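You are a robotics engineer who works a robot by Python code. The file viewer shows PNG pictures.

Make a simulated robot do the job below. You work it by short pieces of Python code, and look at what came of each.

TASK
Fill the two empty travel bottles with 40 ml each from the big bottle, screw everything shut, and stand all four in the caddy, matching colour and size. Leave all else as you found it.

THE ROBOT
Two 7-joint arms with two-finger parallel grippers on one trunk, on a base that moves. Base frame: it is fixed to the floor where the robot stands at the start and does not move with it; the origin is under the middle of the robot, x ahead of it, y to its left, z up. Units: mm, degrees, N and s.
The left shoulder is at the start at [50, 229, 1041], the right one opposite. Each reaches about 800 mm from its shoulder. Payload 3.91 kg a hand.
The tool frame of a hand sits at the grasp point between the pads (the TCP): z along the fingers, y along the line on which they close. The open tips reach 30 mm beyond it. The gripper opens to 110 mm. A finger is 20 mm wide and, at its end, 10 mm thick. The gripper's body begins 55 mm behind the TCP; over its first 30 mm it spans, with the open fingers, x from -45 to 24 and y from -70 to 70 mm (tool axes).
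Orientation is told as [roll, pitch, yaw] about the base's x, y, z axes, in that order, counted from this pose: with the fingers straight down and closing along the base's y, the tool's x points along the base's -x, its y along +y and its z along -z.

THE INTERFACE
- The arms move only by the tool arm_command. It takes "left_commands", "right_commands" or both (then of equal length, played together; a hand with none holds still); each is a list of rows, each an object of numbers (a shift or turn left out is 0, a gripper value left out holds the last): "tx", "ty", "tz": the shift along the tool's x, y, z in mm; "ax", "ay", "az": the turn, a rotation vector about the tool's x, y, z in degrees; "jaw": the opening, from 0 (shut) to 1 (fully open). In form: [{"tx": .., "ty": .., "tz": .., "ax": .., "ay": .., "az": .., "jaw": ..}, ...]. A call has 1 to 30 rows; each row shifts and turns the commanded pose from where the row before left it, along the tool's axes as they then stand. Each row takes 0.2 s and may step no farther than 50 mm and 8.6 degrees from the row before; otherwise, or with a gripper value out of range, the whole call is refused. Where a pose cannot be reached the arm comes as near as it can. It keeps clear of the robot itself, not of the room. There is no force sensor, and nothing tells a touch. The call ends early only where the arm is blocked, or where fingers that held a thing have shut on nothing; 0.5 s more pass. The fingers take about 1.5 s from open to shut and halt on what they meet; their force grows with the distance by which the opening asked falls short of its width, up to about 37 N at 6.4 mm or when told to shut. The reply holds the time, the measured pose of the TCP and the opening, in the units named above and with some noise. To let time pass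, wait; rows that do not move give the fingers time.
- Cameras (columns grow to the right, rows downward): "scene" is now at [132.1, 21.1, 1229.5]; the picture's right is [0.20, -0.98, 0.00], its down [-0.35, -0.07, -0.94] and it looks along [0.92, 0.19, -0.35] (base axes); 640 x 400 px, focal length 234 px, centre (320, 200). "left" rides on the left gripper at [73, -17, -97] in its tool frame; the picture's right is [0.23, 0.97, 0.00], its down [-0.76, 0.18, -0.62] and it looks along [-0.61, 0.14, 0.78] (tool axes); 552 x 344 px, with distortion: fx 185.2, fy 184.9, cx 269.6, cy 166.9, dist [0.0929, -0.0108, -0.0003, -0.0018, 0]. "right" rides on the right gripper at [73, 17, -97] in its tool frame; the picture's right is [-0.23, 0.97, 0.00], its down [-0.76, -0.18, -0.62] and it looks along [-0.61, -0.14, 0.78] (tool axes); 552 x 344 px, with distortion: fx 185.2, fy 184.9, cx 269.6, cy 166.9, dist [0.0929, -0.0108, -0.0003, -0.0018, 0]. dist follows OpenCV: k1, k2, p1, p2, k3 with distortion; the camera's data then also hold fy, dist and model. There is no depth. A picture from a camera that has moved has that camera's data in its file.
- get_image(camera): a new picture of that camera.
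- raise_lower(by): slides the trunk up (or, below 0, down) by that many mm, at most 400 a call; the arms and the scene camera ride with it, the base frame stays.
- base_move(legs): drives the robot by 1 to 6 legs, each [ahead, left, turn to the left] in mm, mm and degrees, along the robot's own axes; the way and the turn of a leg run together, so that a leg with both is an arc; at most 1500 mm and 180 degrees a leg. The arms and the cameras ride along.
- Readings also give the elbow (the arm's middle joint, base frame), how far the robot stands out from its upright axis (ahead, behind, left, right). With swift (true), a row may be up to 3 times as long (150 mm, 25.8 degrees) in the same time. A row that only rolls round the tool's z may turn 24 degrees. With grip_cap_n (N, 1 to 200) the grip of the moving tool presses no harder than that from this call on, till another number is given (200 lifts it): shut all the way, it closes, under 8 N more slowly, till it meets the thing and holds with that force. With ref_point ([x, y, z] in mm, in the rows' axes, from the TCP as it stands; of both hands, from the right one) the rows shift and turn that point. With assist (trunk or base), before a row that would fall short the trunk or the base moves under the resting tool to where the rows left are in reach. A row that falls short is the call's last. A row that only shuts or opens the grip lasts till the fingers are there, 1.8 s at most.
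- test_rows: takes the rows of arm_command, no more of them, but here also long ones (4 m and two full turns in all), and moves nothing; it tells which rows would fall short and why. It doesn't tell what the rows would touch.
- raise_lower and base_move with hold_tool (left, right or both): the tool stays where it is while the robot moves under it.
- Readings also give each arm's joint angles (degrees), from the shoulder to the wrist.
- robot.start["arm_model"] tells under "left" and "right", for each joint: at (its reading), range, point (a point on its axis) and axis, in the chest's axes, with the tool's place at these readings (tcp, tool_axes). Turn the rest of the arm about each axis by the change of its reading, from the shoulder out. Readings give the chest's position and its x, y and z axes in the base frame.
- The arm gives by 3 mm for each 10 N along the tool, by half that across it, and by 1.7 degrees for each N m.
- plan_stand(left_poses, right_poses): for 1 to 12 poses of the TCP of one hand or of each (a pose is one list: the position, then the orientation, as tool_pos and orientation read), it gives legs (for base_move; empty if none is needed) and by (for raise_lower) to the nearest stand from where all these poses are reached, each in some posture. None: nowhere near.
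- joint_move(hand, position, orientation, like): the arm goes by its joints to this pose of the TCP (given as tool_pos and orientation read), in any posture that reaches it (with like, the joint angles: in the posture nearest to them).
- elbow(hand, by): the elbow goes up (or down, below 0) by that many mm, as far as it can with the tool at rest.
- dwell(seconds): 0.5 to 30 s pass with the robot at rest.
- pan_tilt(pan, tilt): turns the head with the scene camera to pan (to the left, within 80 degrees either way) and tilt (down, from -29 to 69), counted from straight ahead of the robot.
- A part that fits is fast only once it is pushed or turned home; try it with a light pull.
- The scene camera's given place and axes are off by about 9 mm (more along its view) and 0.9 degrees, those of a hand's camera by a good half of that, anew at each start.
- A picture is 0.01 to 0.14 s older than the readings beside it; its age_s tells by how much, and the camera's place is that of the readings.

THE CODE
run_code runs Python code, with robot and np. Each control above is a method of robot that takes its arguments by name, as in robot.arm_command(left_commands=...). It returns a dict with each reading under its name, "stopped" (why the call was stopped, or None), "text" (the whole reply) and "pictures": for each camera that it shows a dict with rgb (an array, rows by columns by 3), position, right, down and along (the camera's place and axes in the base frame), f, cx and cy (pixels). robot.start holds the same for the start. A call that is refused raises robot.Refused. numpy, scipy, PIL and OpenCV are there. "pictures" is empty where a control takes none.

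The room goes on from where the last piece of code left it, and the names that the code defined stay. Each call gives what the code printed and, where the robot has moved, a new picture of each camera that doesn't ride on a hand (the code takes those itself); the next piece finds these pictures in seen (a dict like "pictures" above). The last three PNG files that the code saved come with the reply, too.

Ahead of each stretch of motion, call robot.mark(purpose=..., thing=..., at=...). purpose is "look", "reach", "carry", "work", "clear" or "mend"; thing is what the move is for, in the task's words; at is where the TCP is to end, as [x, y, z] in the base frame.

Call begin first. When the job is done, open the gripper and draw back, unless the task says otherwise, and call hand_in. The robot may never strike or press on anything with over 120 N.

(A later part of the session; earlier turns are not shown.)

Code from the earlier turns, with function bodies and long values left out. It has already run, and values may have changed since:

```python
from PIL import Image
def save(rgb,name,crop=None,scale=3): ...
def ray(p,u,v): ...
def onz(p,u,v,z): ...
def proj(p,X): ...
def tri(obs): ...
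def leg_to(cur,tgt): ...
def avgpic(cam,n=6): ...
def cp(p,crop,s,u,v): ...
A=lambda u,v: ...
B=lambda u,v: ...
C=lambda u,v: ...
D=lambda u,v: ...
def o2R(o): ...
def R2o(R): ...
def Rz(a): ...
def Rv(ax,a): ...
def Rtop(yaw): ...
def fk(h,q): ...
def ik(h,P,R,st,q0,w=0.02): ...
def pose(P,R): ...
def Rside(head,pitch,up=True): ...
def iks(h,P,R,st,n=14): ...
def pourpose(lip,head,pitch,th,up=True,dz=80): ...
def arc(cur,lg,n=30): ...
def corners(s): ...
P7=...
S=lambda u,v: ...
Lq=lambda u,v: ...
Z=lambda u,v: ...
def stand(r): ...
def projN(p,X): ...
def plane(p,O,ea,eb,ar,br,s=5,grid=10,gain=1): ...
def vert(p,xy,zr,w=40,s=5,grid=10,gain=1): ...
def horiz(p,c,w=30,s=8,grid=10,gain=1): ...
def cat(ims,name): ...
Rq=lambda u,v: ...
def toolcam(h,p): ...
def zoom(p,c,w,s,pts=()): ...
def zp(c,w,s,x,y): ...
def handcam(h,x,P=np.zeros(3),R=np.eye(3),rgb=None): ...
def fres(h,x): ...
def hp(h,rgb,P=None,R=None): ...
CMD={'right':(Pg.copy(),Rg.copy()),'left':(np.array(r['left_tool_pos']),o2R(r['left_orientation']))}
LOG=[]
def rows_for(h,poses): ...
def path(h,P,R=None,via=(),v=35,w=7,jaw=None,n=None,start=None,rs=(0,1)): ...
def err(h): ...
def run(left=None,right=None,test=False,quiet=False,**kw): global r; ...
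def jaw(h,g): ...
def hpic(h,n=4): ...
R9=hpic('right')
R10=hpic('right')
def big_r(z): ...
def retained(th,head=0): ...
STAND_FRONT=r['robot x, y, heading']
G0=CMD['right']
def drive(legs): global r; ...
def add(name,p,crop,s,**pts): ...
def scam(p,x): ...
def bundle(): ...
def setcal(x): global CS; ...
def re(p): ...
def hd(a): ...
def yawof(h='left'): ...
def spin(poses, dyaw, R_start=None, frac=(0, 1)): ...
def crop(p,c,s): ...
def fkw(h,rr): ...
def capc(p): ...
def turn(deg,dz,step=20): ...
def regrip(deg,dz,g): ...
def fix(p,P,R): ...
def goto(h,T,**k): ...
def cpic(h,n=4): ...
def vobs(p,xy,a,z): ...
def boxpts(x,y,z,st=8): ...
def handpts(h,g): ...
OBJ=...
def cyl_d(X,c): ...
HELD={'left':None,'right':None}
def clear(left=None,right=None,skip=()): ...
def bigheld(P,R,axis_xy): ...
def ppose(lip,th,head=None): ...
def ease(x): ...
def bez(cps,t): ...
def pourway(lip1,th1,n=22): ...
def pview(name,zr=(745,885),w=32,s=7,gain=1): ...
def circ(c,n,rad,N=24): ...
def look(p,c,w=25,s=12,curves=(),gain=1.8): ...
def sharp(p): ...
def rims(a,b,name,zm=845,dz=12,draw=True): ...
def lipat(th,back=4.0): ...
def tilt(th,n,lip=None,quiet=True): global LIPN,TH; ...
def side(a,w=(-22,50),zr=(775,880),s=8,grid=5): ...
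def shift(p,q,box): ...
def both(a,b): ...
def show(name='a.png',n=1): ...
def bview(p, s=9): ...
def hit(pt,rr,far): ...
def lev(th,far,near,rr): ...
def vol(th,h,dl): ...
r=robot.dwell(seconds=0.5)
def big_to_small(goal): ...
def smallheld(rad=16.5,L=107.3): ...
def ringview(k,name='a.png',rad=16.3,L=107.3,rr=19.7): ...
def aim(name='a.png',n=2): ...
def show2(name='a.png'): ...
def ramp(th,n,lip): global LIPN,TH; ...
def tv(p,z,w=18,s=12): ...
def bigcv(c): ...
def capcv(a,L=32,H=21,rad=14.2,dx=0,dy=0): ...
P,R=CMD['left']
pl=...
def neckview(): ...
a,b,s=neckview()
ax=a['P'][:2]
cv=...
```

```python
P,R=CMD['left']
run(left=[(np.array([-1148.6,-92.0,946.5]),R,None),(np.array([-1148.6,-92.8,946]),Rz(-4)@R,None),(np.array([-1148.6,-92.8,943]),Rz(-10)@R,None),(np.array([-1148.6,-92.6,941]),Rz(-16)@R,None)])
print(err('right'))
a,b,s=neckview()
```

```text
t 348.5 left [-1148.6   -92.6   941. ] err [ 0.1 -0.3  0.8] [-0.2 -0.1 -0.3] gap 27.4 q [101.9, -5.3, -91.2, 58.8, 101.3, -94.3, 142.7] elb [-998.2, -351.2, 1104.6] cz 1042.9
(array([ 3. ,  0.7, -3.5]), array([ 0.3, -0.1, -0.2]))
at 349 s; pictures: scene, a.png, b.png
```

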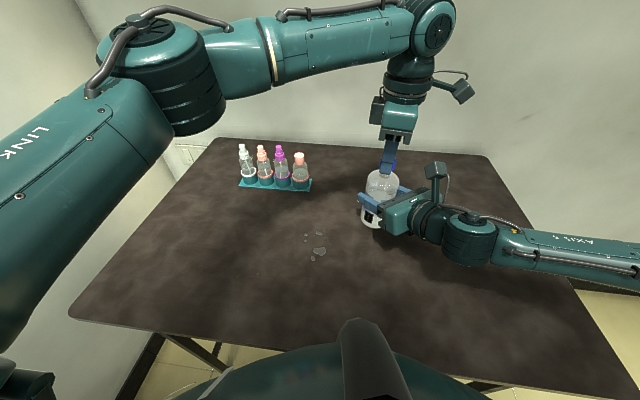

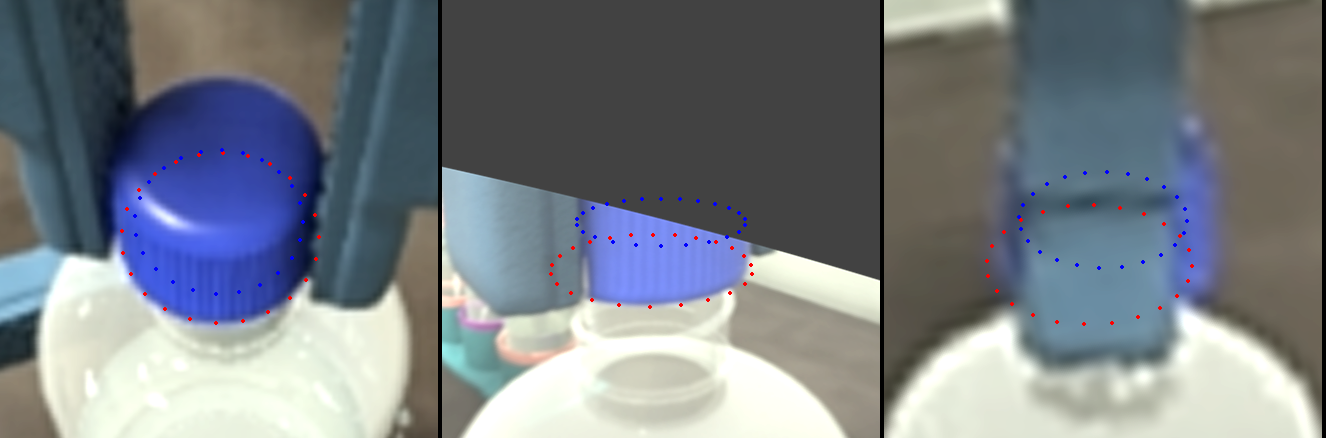

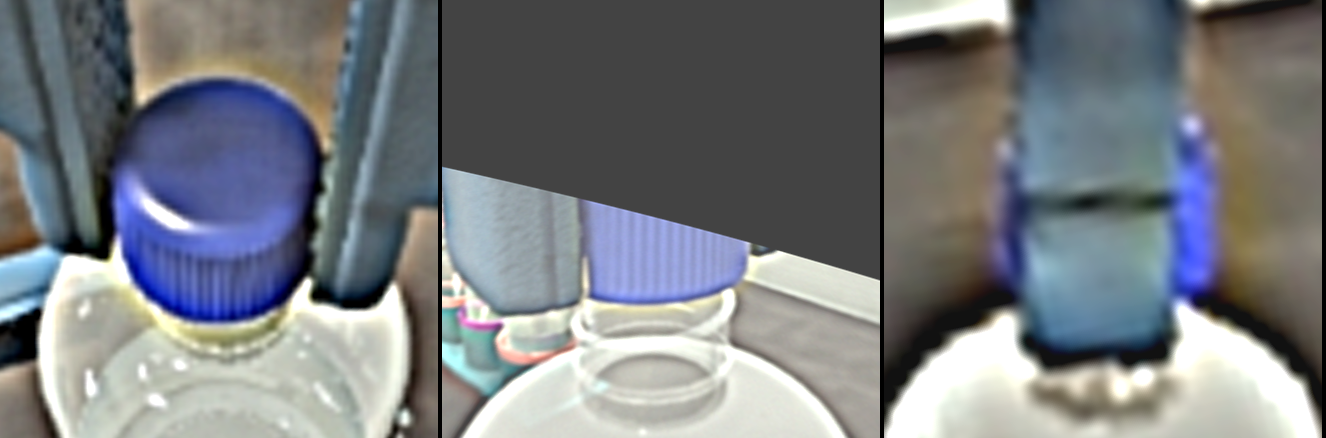

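```python
robot.mark(purpose="work",thing="big bottle's cap",at=[-1148.6,-92.4,931])
P,R=CMD['left']
angs=np.linspace(0,-304,17)[1:]
zs=np.interp(-angs,[0,38,304],[941,935,932.6])
pl=[(np.array([-1148.7,-92.3,z]),Rz(a_)@R,None) for a_,z in zip(angs,zs)]
clear(pl,[],skip=('cap','big'))
run(left=pl,swift=True)
print(err('right'))
a,b,s=neckview()
```

```text
{'hands': (18.1, 15)}
t 352.2 left [-1148.7   -92.3   932.6] err [1.7 0.2 1.8] [ 0.1 -0.2 -0.4] gap 27.4 q [96.6, -5.1, -84.1, 59.4, 93.2, -97.9, -160.7] elb [-1000.9, -355.3, 1080.8] cz 1044.1
(array([ 2.3,  0.9, -3.2]), array([ 0.3, -0.2,  0. ]))
at 352 s; pictures: scene, a.png, b.png
```

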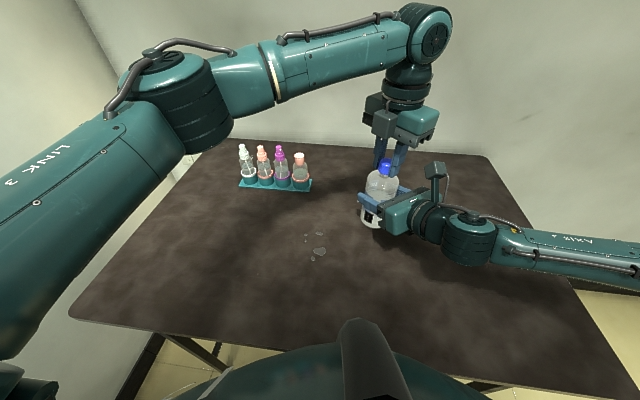

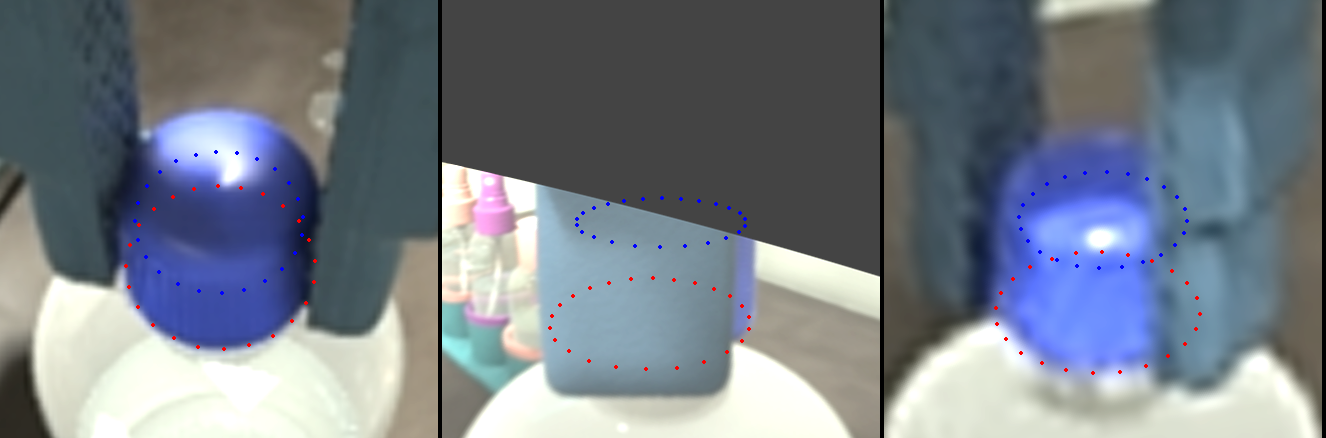

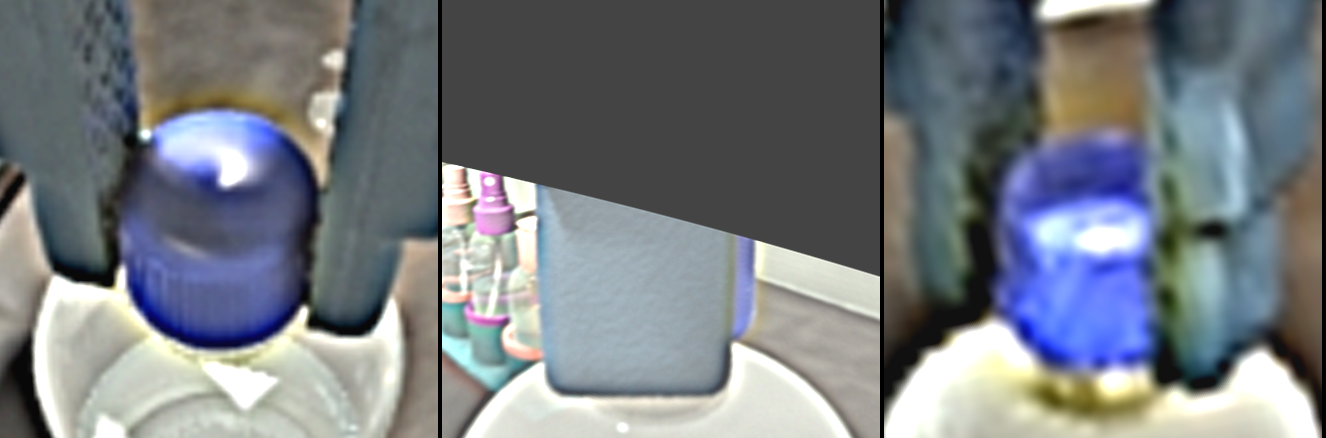

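```python
LBL0=b['rgb'].copy()
regrip(305,0.8,42)
print(err('right'))
a,b,s=neckview()
save(b['rgb'],'c.png',(150,0,380,220),4)
```

```text
t 355.7 left [-1148.7   -92.3   933.4] err [1.4 0.  1.2] [-0.  -0.1 -0.2] gap 27.4 q [101.5, -5.0, -92.0, 59.3, 101.5, -93.3, 144.0] elb [-999.1, -353.9, 1102.1] cz 1041.6
(array([ 3.4,  0.4, -2.7]), array([0.2, 0. , 0. ]))
at 356 s; pictures: scene, a.png, b.png, c.png
```

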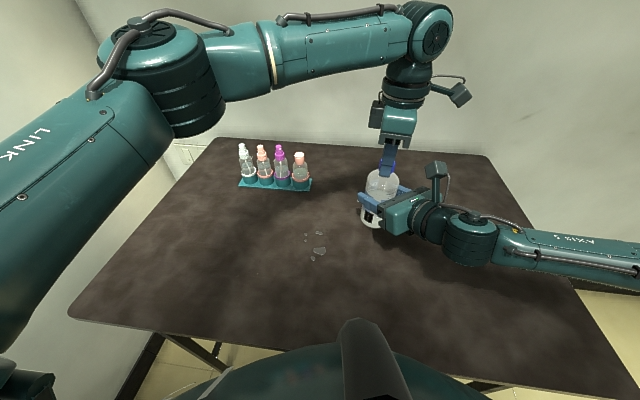

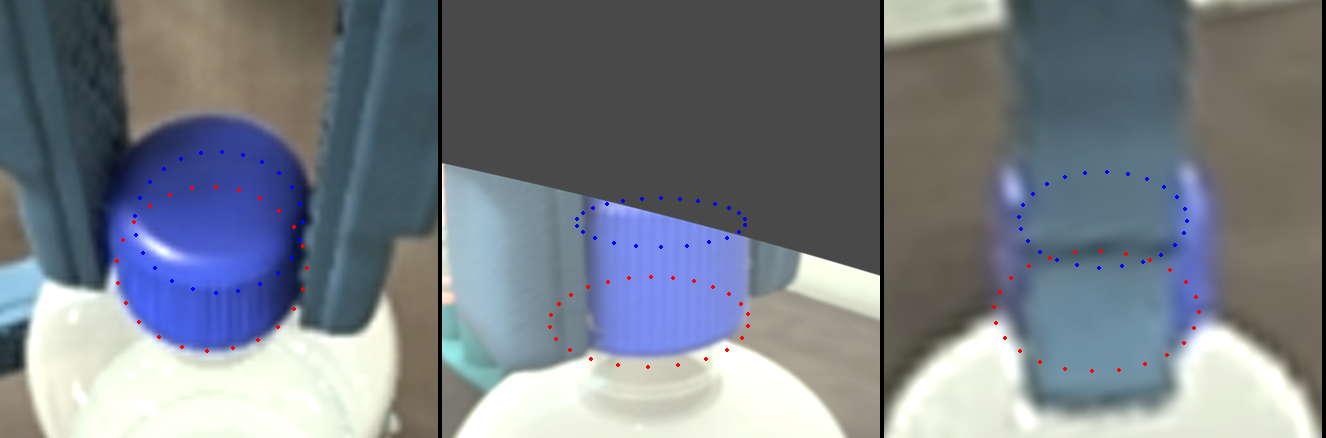

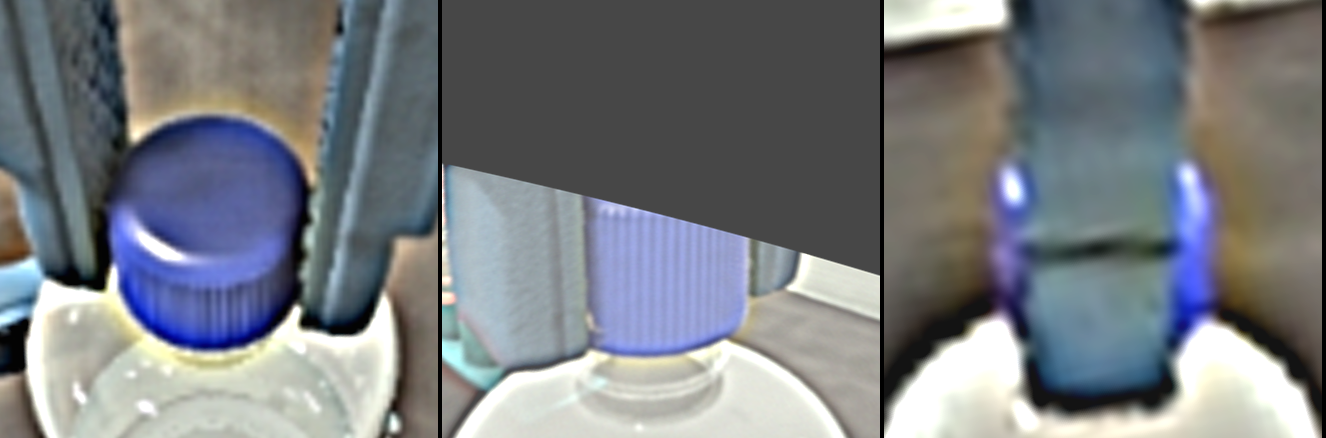

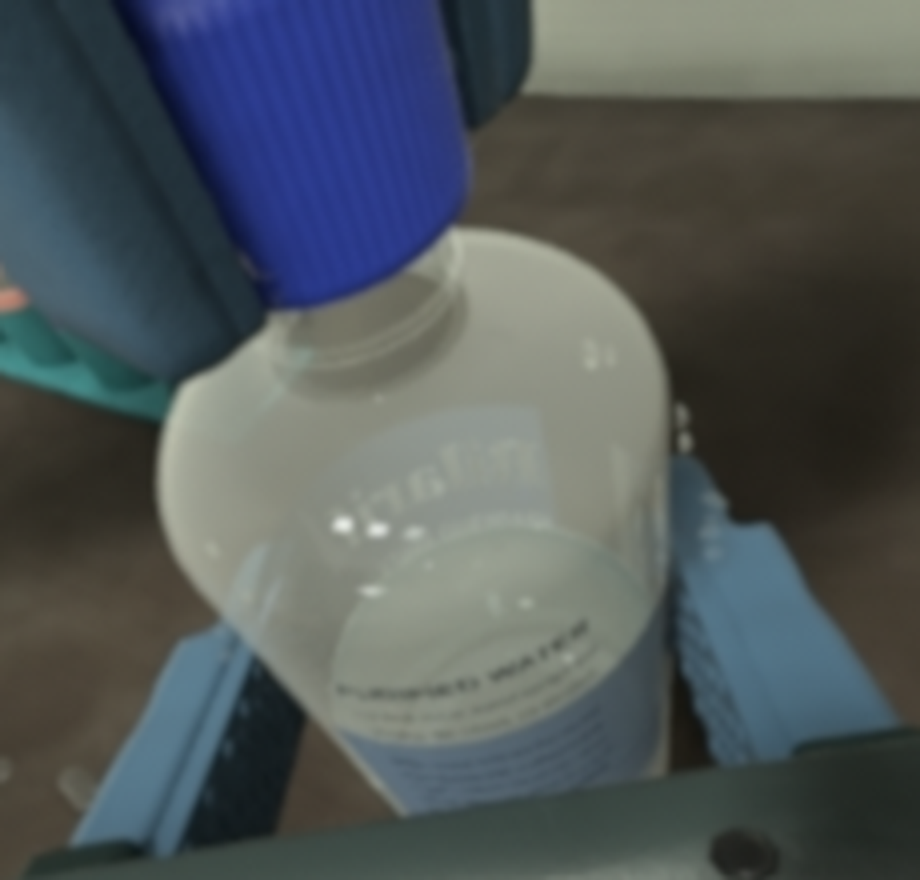

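```python
LBL1=b['rgb'].copy()
tot=0
for d in (200,55,50):
    run(left=turn(-d,-d/360*3),swift=True);tot+=d
    el,er=err('left')[1][2],err('right')[1][2];print(tot,'torsion',el,er,err('right')[0])
    if el>0.5 and er<-0.5:break
a,b,s=neckview()
save(b['rgb'],'c.png',(150,0,380,220),4)
```

```text
t 358.3 left [-1148.7   -92.3   931.7] err [ 1.9  1.8 -0.1] [ 0.2  0.1 -0.2] gap 26.6 q [97.6, -5.1, -85.9, 59.7, 94.8, -96.5, -55.2] elb [-1004.3, -351.3, 1086.1] cz 1042.9
200 torsion -0.19982521322700791 0.3183599463765157 [ 3.1  2.1 -3. ]
t 359.2 left [-1148.7   -92.3   931.3] err [ 1.4  1.3 -0.2] [ 0.2 -0.1  0.2] gap 26.6 q [96.7, -5.3, -84.6, 59.2, 93.5, -97.5, -110.1] elb [-1002.8, -352.2, 1080.3] cz 1043.3
255 torsion 0.20017427907737617 -0.20611979884454354 [ 1.7  0.9 -3.3]
t 360.3 left [-1148.7   -92.3   930.9] err [0.5 2.6 0.3] [-0.1 -0.1  1.4] gap 27.1 q [96.3, -5.4, -83.7, 59.3, 92.5, -98.1, -158.8] elb [-1002.6, -352.0, 1079.1] cz 1042.5
305 torsion 1.3999996446059089 -1.2330032731499296 [ 2.3  0.8 -4.3]
at 360 s; pictures: scene, a.png, b.png, c.png
```

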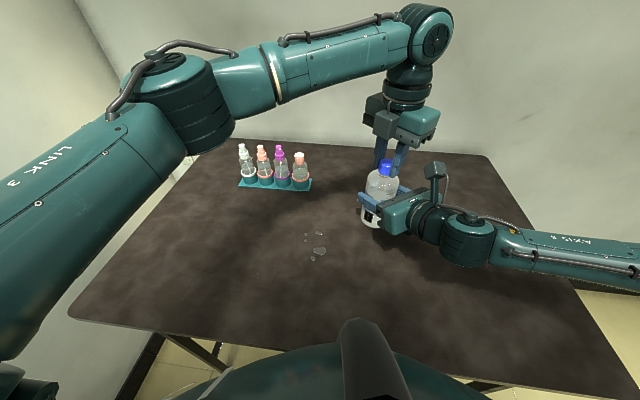

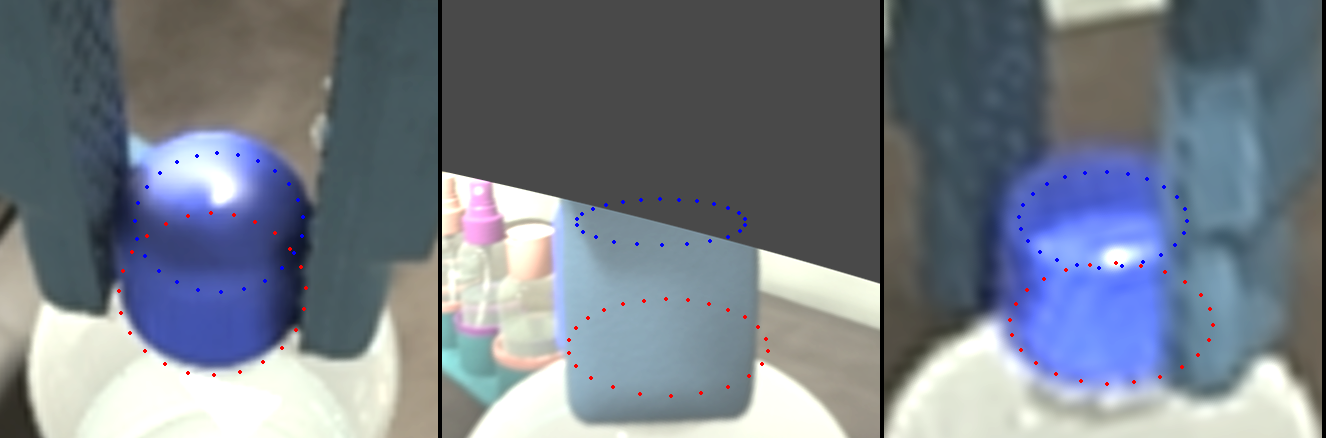

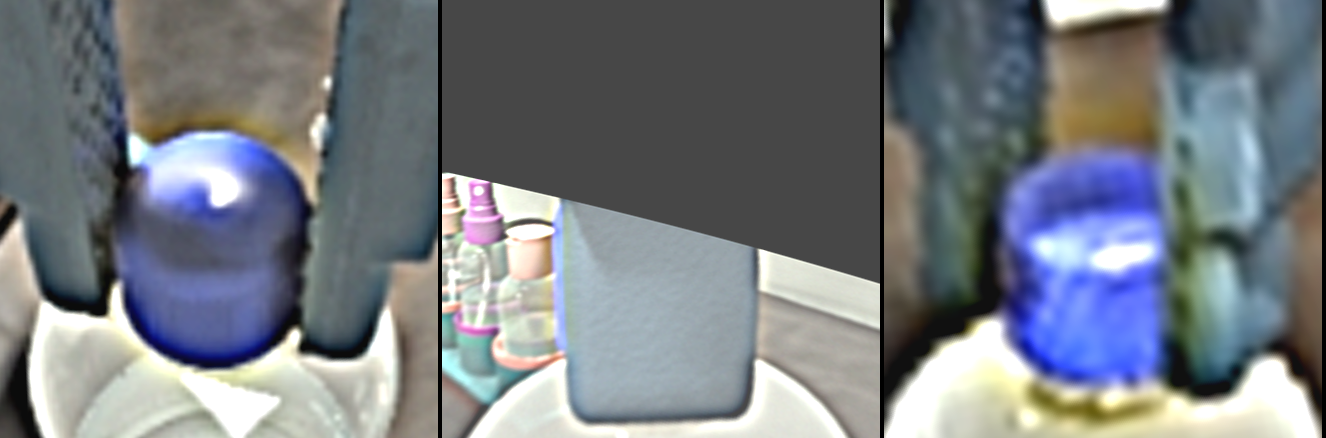

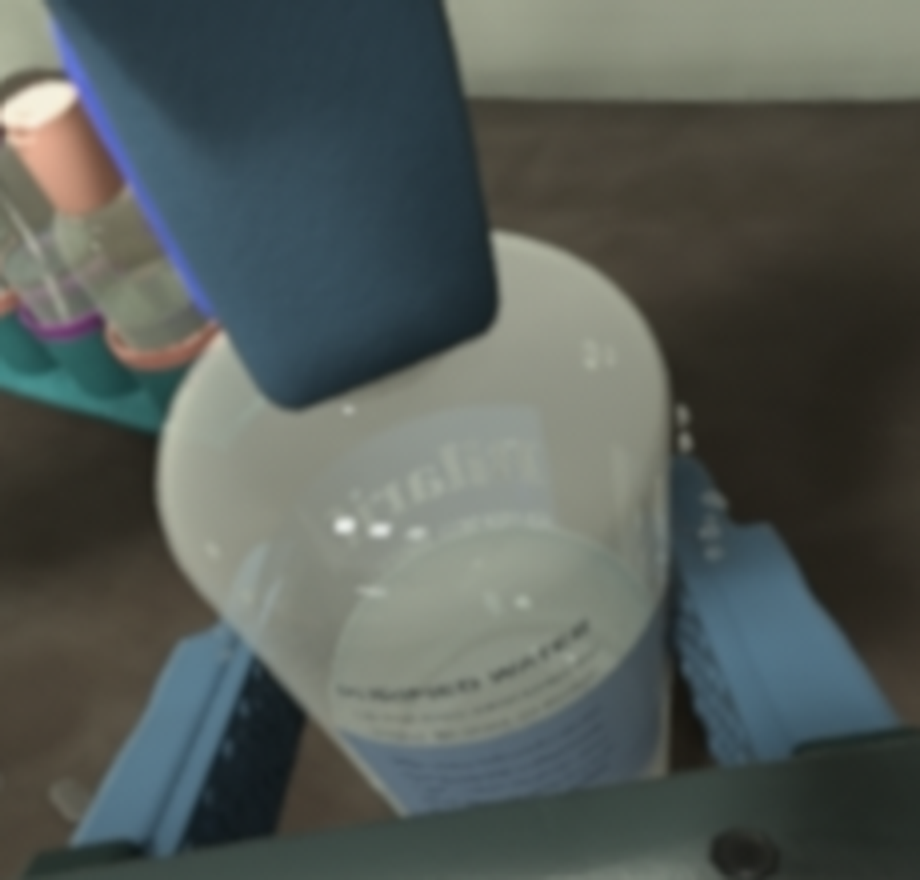

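```python
HELD['left']=None
OBJ.pop('cap',None)
P,R=CMD['left']
up=[(P+[0,0,d],Rz(y)@R,42) for d,y in ((12,3),(34,12))]
pl=up+spin(path('left',[-1075,-337,1012],via=[P+[0,0,85],[-1120,-200,1015]],start=(up[-1][0],R),n=13,jaw=42),213,R_start=up[-1][1])
clear(pl,[],skip=('big',));print(run(left=pl,test=True))
rows=rows_for('left',pl);print([round(x.get('az',0),1) for x in rows])
for t,c,rd in LOG[:14]:
    print(t,rd['robot x, y, heading'],c['left'][0],rd['left_orientation'],'|',c['right'][0],rd['right_tool_pos'],rd['right_orientation'],rd['right_finger_gap'],rd['right_joint angles'],rd['stands out'])
print(G0,STAND_FRONT, r['robot x, y, heading'])
```

```text
{'hands': (22.4, 0)}
every row is in reach
[-3.0, -9.0, -8.4, -12.0, -15.3, -18.1, -20.2, -21.5, -22.0, -21.5, -20.2, -18.1, -15.3, -12.0, -8.4]
37.5 [484.7, 53.2, -1.6] [ 897.3  209.9 1014.4] [0.0, 0.0, -1.6] | [1180.6 -123.3  885.7] [1181.2, -122.2, 884.6] [0.3, 70.0, -169.8] 110.1 [81.0, 35.8, -93.0, 81.4, 15.5, -35.3, -102.6] [747.0, 295.0, 482.0, 458.0]
38.9 [484.7, 53.2, -1.6] [ 897.3  209.9 1014.4] [0.0, 0.0, -1.6] | [1180.6 -123.3  885.7] [1181.2, -121.9, 884.6] [0.4, 70.2, -169.7] 63.1 [80.9, 35.8, -93.0, 81.5, 15.4, -35.3, -102.6] [742.0, 295.0, 482.0, 458.0]
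41.8 [484.7, 53.2, -1.6] [ 897.3  209.9 1014.4] [0.0, 0.0, -1.6] | [ 925.  -70. 1030.] [926.0, -71.8, 1031.7] [1.0, 69.8, -146.0] 63.1 [104.5, 63.7, -92.5, 138.4, 43.6, -45.4, -115.2] [495.0, 295.0, 482.0, 556.0]
57.6 [-651.5, -171.6, -179.7] [-1150.   -90.   965.] [0.0, -0.1, -24.9] | [-1144.1   -86.2   837.5] [-1143.2, -87.3, 841.5] [0.2, 70.2, 33.4] 63.1 [70.2, 51.4, -95.9, 122.9, -4.5, -41.0, -96.4] [599.0, 295.0, 295.0, 520.0]
58.8 [-651.5, -171.6, -179.7] [-1149.7   -91.3   931. ] [0.0, -0.1, -24.9] | [-1144.1   -86.2   840.5] [-1143.6, -86.9, 841.6] [0.1, 70.2, 33.2] 63.1 [70.2, 51.5, -95.9, 122.9, -4.5, -41.0, -96.3] [598.0, 295.0, 295.0, 520.0]
59.3 [-651.5, -171.6, -179.7] [-1149.7   -91.3   931. ] [0.1, -0.1, -24.9] | [-1144.1   -86.2   840.5] [-1143.6, -87.0, 841.5] [0.2, 70.0, 33.3] 63.1 [70.3, 51.4, -96.0, 122.9, -4.4, -41.0, -96.4] [598.0, 295.0, 295.0, 520.0]
60.7 [-651.5, -171.6, -179.7] [-1149.7   -91.3   931.5] [0.5, -0.1, 35.5] | [-1144.1   -86.2   840.5] [-1143.4, -87.2, 841.6] [0.9, 70.1, 34.0] 63.1 [70.4, 51.4, -96.1, 122.9, -4.4, -41.1, -96.6] [573.0, 295.0, 295.0, 520.0]
63.8 [-651.5, -171.6, -179.7] [-1149.7   -91.3   935. ] [-0.3, -0.3, -80.3] | [-1144.1   -86.2   840.5] [-1142.4, -84.9, 842.3] [0.3, 70.4, 33.3] 63.1 [70.0, 51.7, -95.8, 123.2, -4.9, -41.0, -96.2] [559.0, 295.0, 295.0, 521.0]
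67.7 [-651.5, -171.6, -179.7] [-1149.7   -91.3   933.7] [0.0, -0.2, -40.6] | [-1144.1   -86.2   840.5] [-1142.8, -85.0, 842.2] [0.2, 70.2, 33.2] 63.1 [70.2, 51.6, -95.9, 123.1, -4.5, -41.2, -96.4] [591.0, 295.0, 295.0, 521.0]
69.8 [-651.5, -171.6, -179.7] [-1149.7   -91.3   936.3] [0.0, -0.3, 119.6] | [-1144.1   -86.2   840.5] [-1142.0, -87.7, 842.6] [1.1, 70.0, 34.5] 63.1 [70.3, 51.3, -96.1, 123.2, -4.6, -41.2, -96.7] [561.0, 295.0, 295.0, 520.0]
71.3 [-651.5, -171.6, -179.7] [-1149.7   -91.3   937.9] [-0.5, -0.2, -140.1] | [-1144.1   -86.2   840.5] [-1141.1, -87.2, 841.0] [0.6, 70.3, 33.9] 63.1 [70.1, 51.5, -95.9, 123.3, -4.9, -41.2, -96.4] [553.0, 295.0, 295.0, 520.0]
72.2 [-651.5, -171.6, -179.7] [-1149.7   -91.3   965.9] [-0.3, -0.1, -140.4] | [-1144.1   -86.2   840.5] [-1143.7, -86.5, 841.7] [0.1, 70.0, 33.0] 63.1 [70.3, 51.5, -96.0, 123.1, -4.3, -41.1, -96.4] [552.0, 295.0, 295.0, 520.0]
75.9 [-651.5, -171.6, -179.7] [-965. -325.  786.] [0.2, 0.2, -170.0] | [-1023.9  -165.6   806. ] [-1024.5, -165.7, 807.8] [-1.4, 78.1, 48.5] 59.9 [52.5, 46.7, -96.9, 129.9, -33.2, -38.0, -91.6] [426.0, 295.0, 510.0, 503.0]
76.7 [-651.5, -171.6, -179.7] [-965. -325.  786.] [0.1, 0.0, -170.4] | [-1023.9  -165.6   806. ] [-1024.5, -165.6, 807.8] [-1.3, 78.0, 48.6] 59.9 [52.5, 46.7, -96.9, 129.9, -33.2, -38.0, -91.6] [426.0, 295.0, 510.0, 503.0]
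(array([1180.6, -123.3,  885.7]), array([[ 0.3,  0.2,  0.9],
       [ 0.1, -1. ,  0.2],
       [ 0.9,  0. , -0.3]])) [484.7, 53.2, -1.6] [-651.5, -171.6, -179.7]
at 360 s; pictures: scene
```

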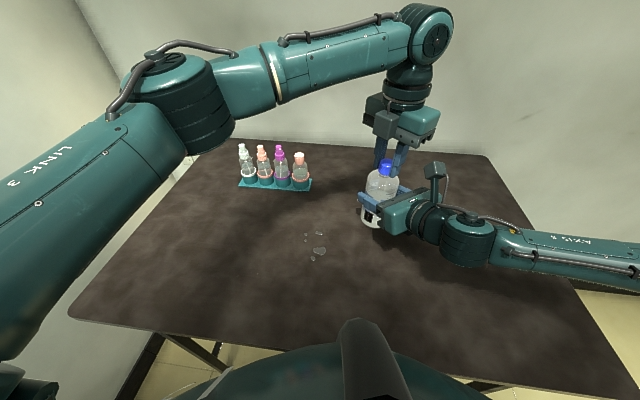

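```python
pl=up+spin(path('left',[-1059,-341,1014],via=[P+[0,0,85],[-1120,-200,1015]],start=(up[-1][0],R),n=13,jaw=42),213,R_start=up[-1][1])
robot.mark(purpose="clear",thing="big bottle's cap",at=[-1059,-341,1014])
run(left=jaw('left',42)+pl,swift=True)
print(err('right'))
a=hpic('left',12);b=hpic('right',12);s=re(avgpic('scene',12))
cat([look(sharp(p),[-1252,-355,820],100,3.3,(),1.1) for p in (a,b)],'a.png')
save(b['rgb'],'b.png',(150,0,380,220),4)
cat([Image.fromarray(np.clip(x['rgb'],0,255).astype(np.uint8)) for x in (R9,R10)],'c.png')
```

```text
t 364.2 left [-1059.  -341.  1014.] err [-0.4 -0.5  0.9] [-0.3 -0.2 -0.2] gap 42.1 q [114.4, 43.2, -90.5, 105.7, 111.8, -100.8, 63.9] elb [-914.8, -595.5, 1142.6] cz 1043.8
(array([ 2.9,  3. , -3. ]), array([ 0.2, -0.1, -0.3]))
at 364 s; pictures: scene, a.png, b.png, c.png
```

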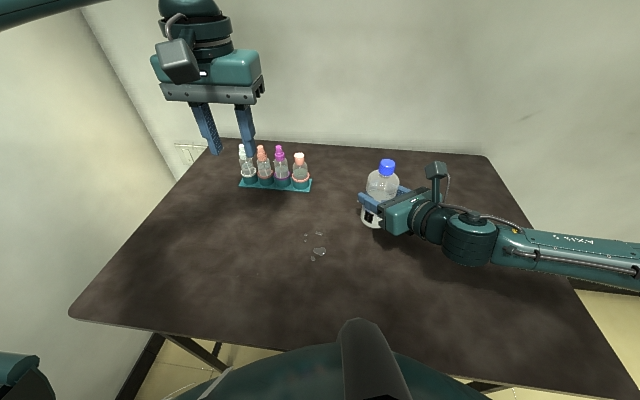

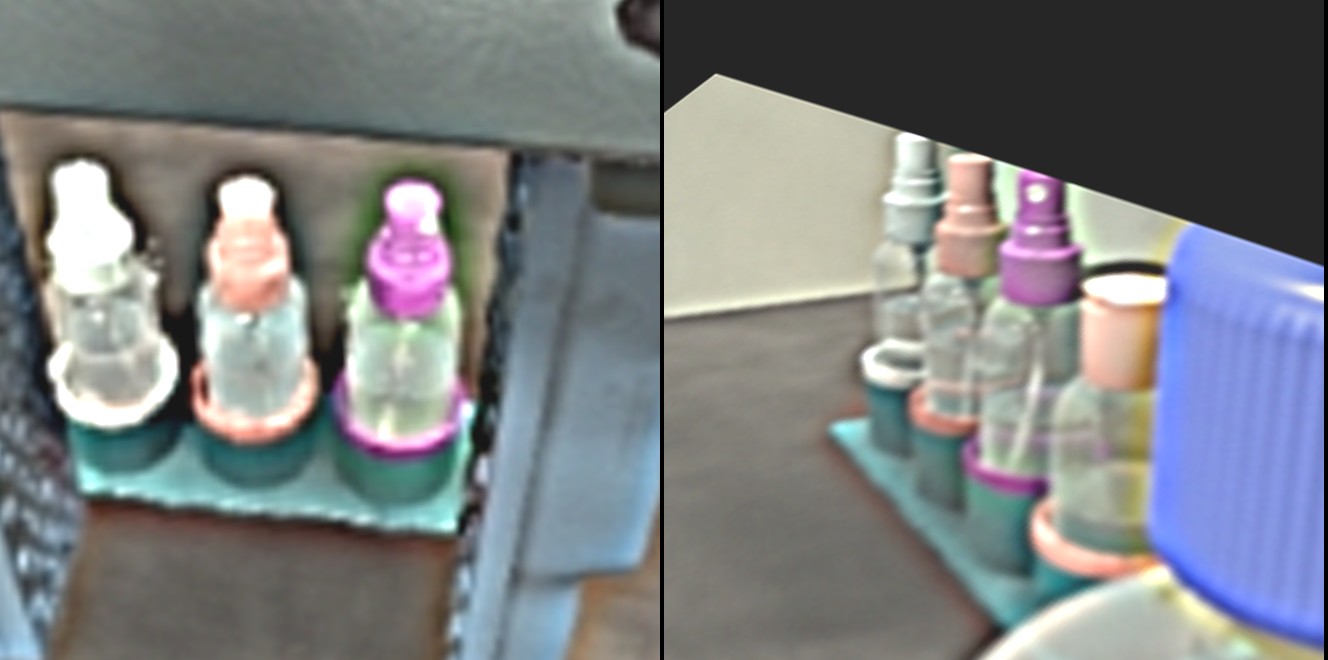

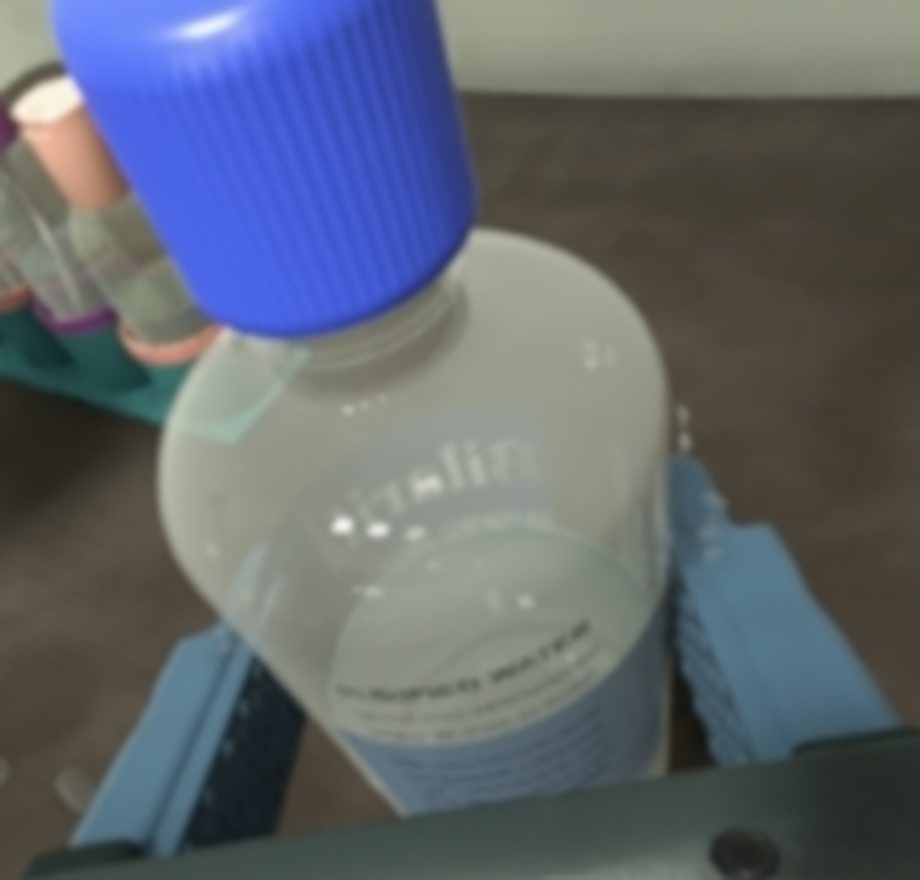

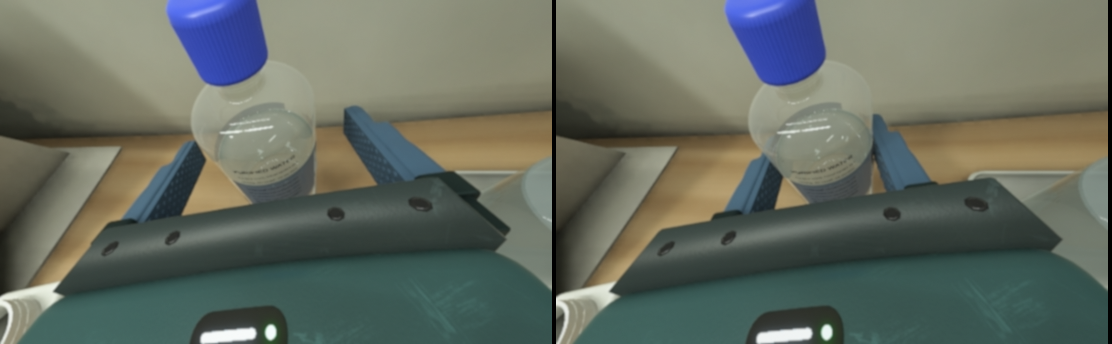

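```python
def im_(x,box,sc): return Image.fromarray(np.clip(x,0,255).astype(np.uint8)).crop(box).resize(((box[2]-box[0])*sc,(box[3]-box[1])*sc),Image.BICUBIC)
cat([im_(R10['rgb'],(160,0,330,210),4),im_(b['rgb'],(160,0,330,210),4)],'a.png')
cat([plane(sharp(p),[-1253,0,0],[0,1.,0],[0,0,1.],(-460,-250),(740,890),3.2,10,1) for p in (s,b)],'b.png')
Image.fromarray(np.clip(P7['rgb'],0,255).astype(np.uint8)).resize((1280,800),Image.BICUBIC).save('c.png')
```

```text
at 364 s; pictures: a.png, b.png, c.png
```

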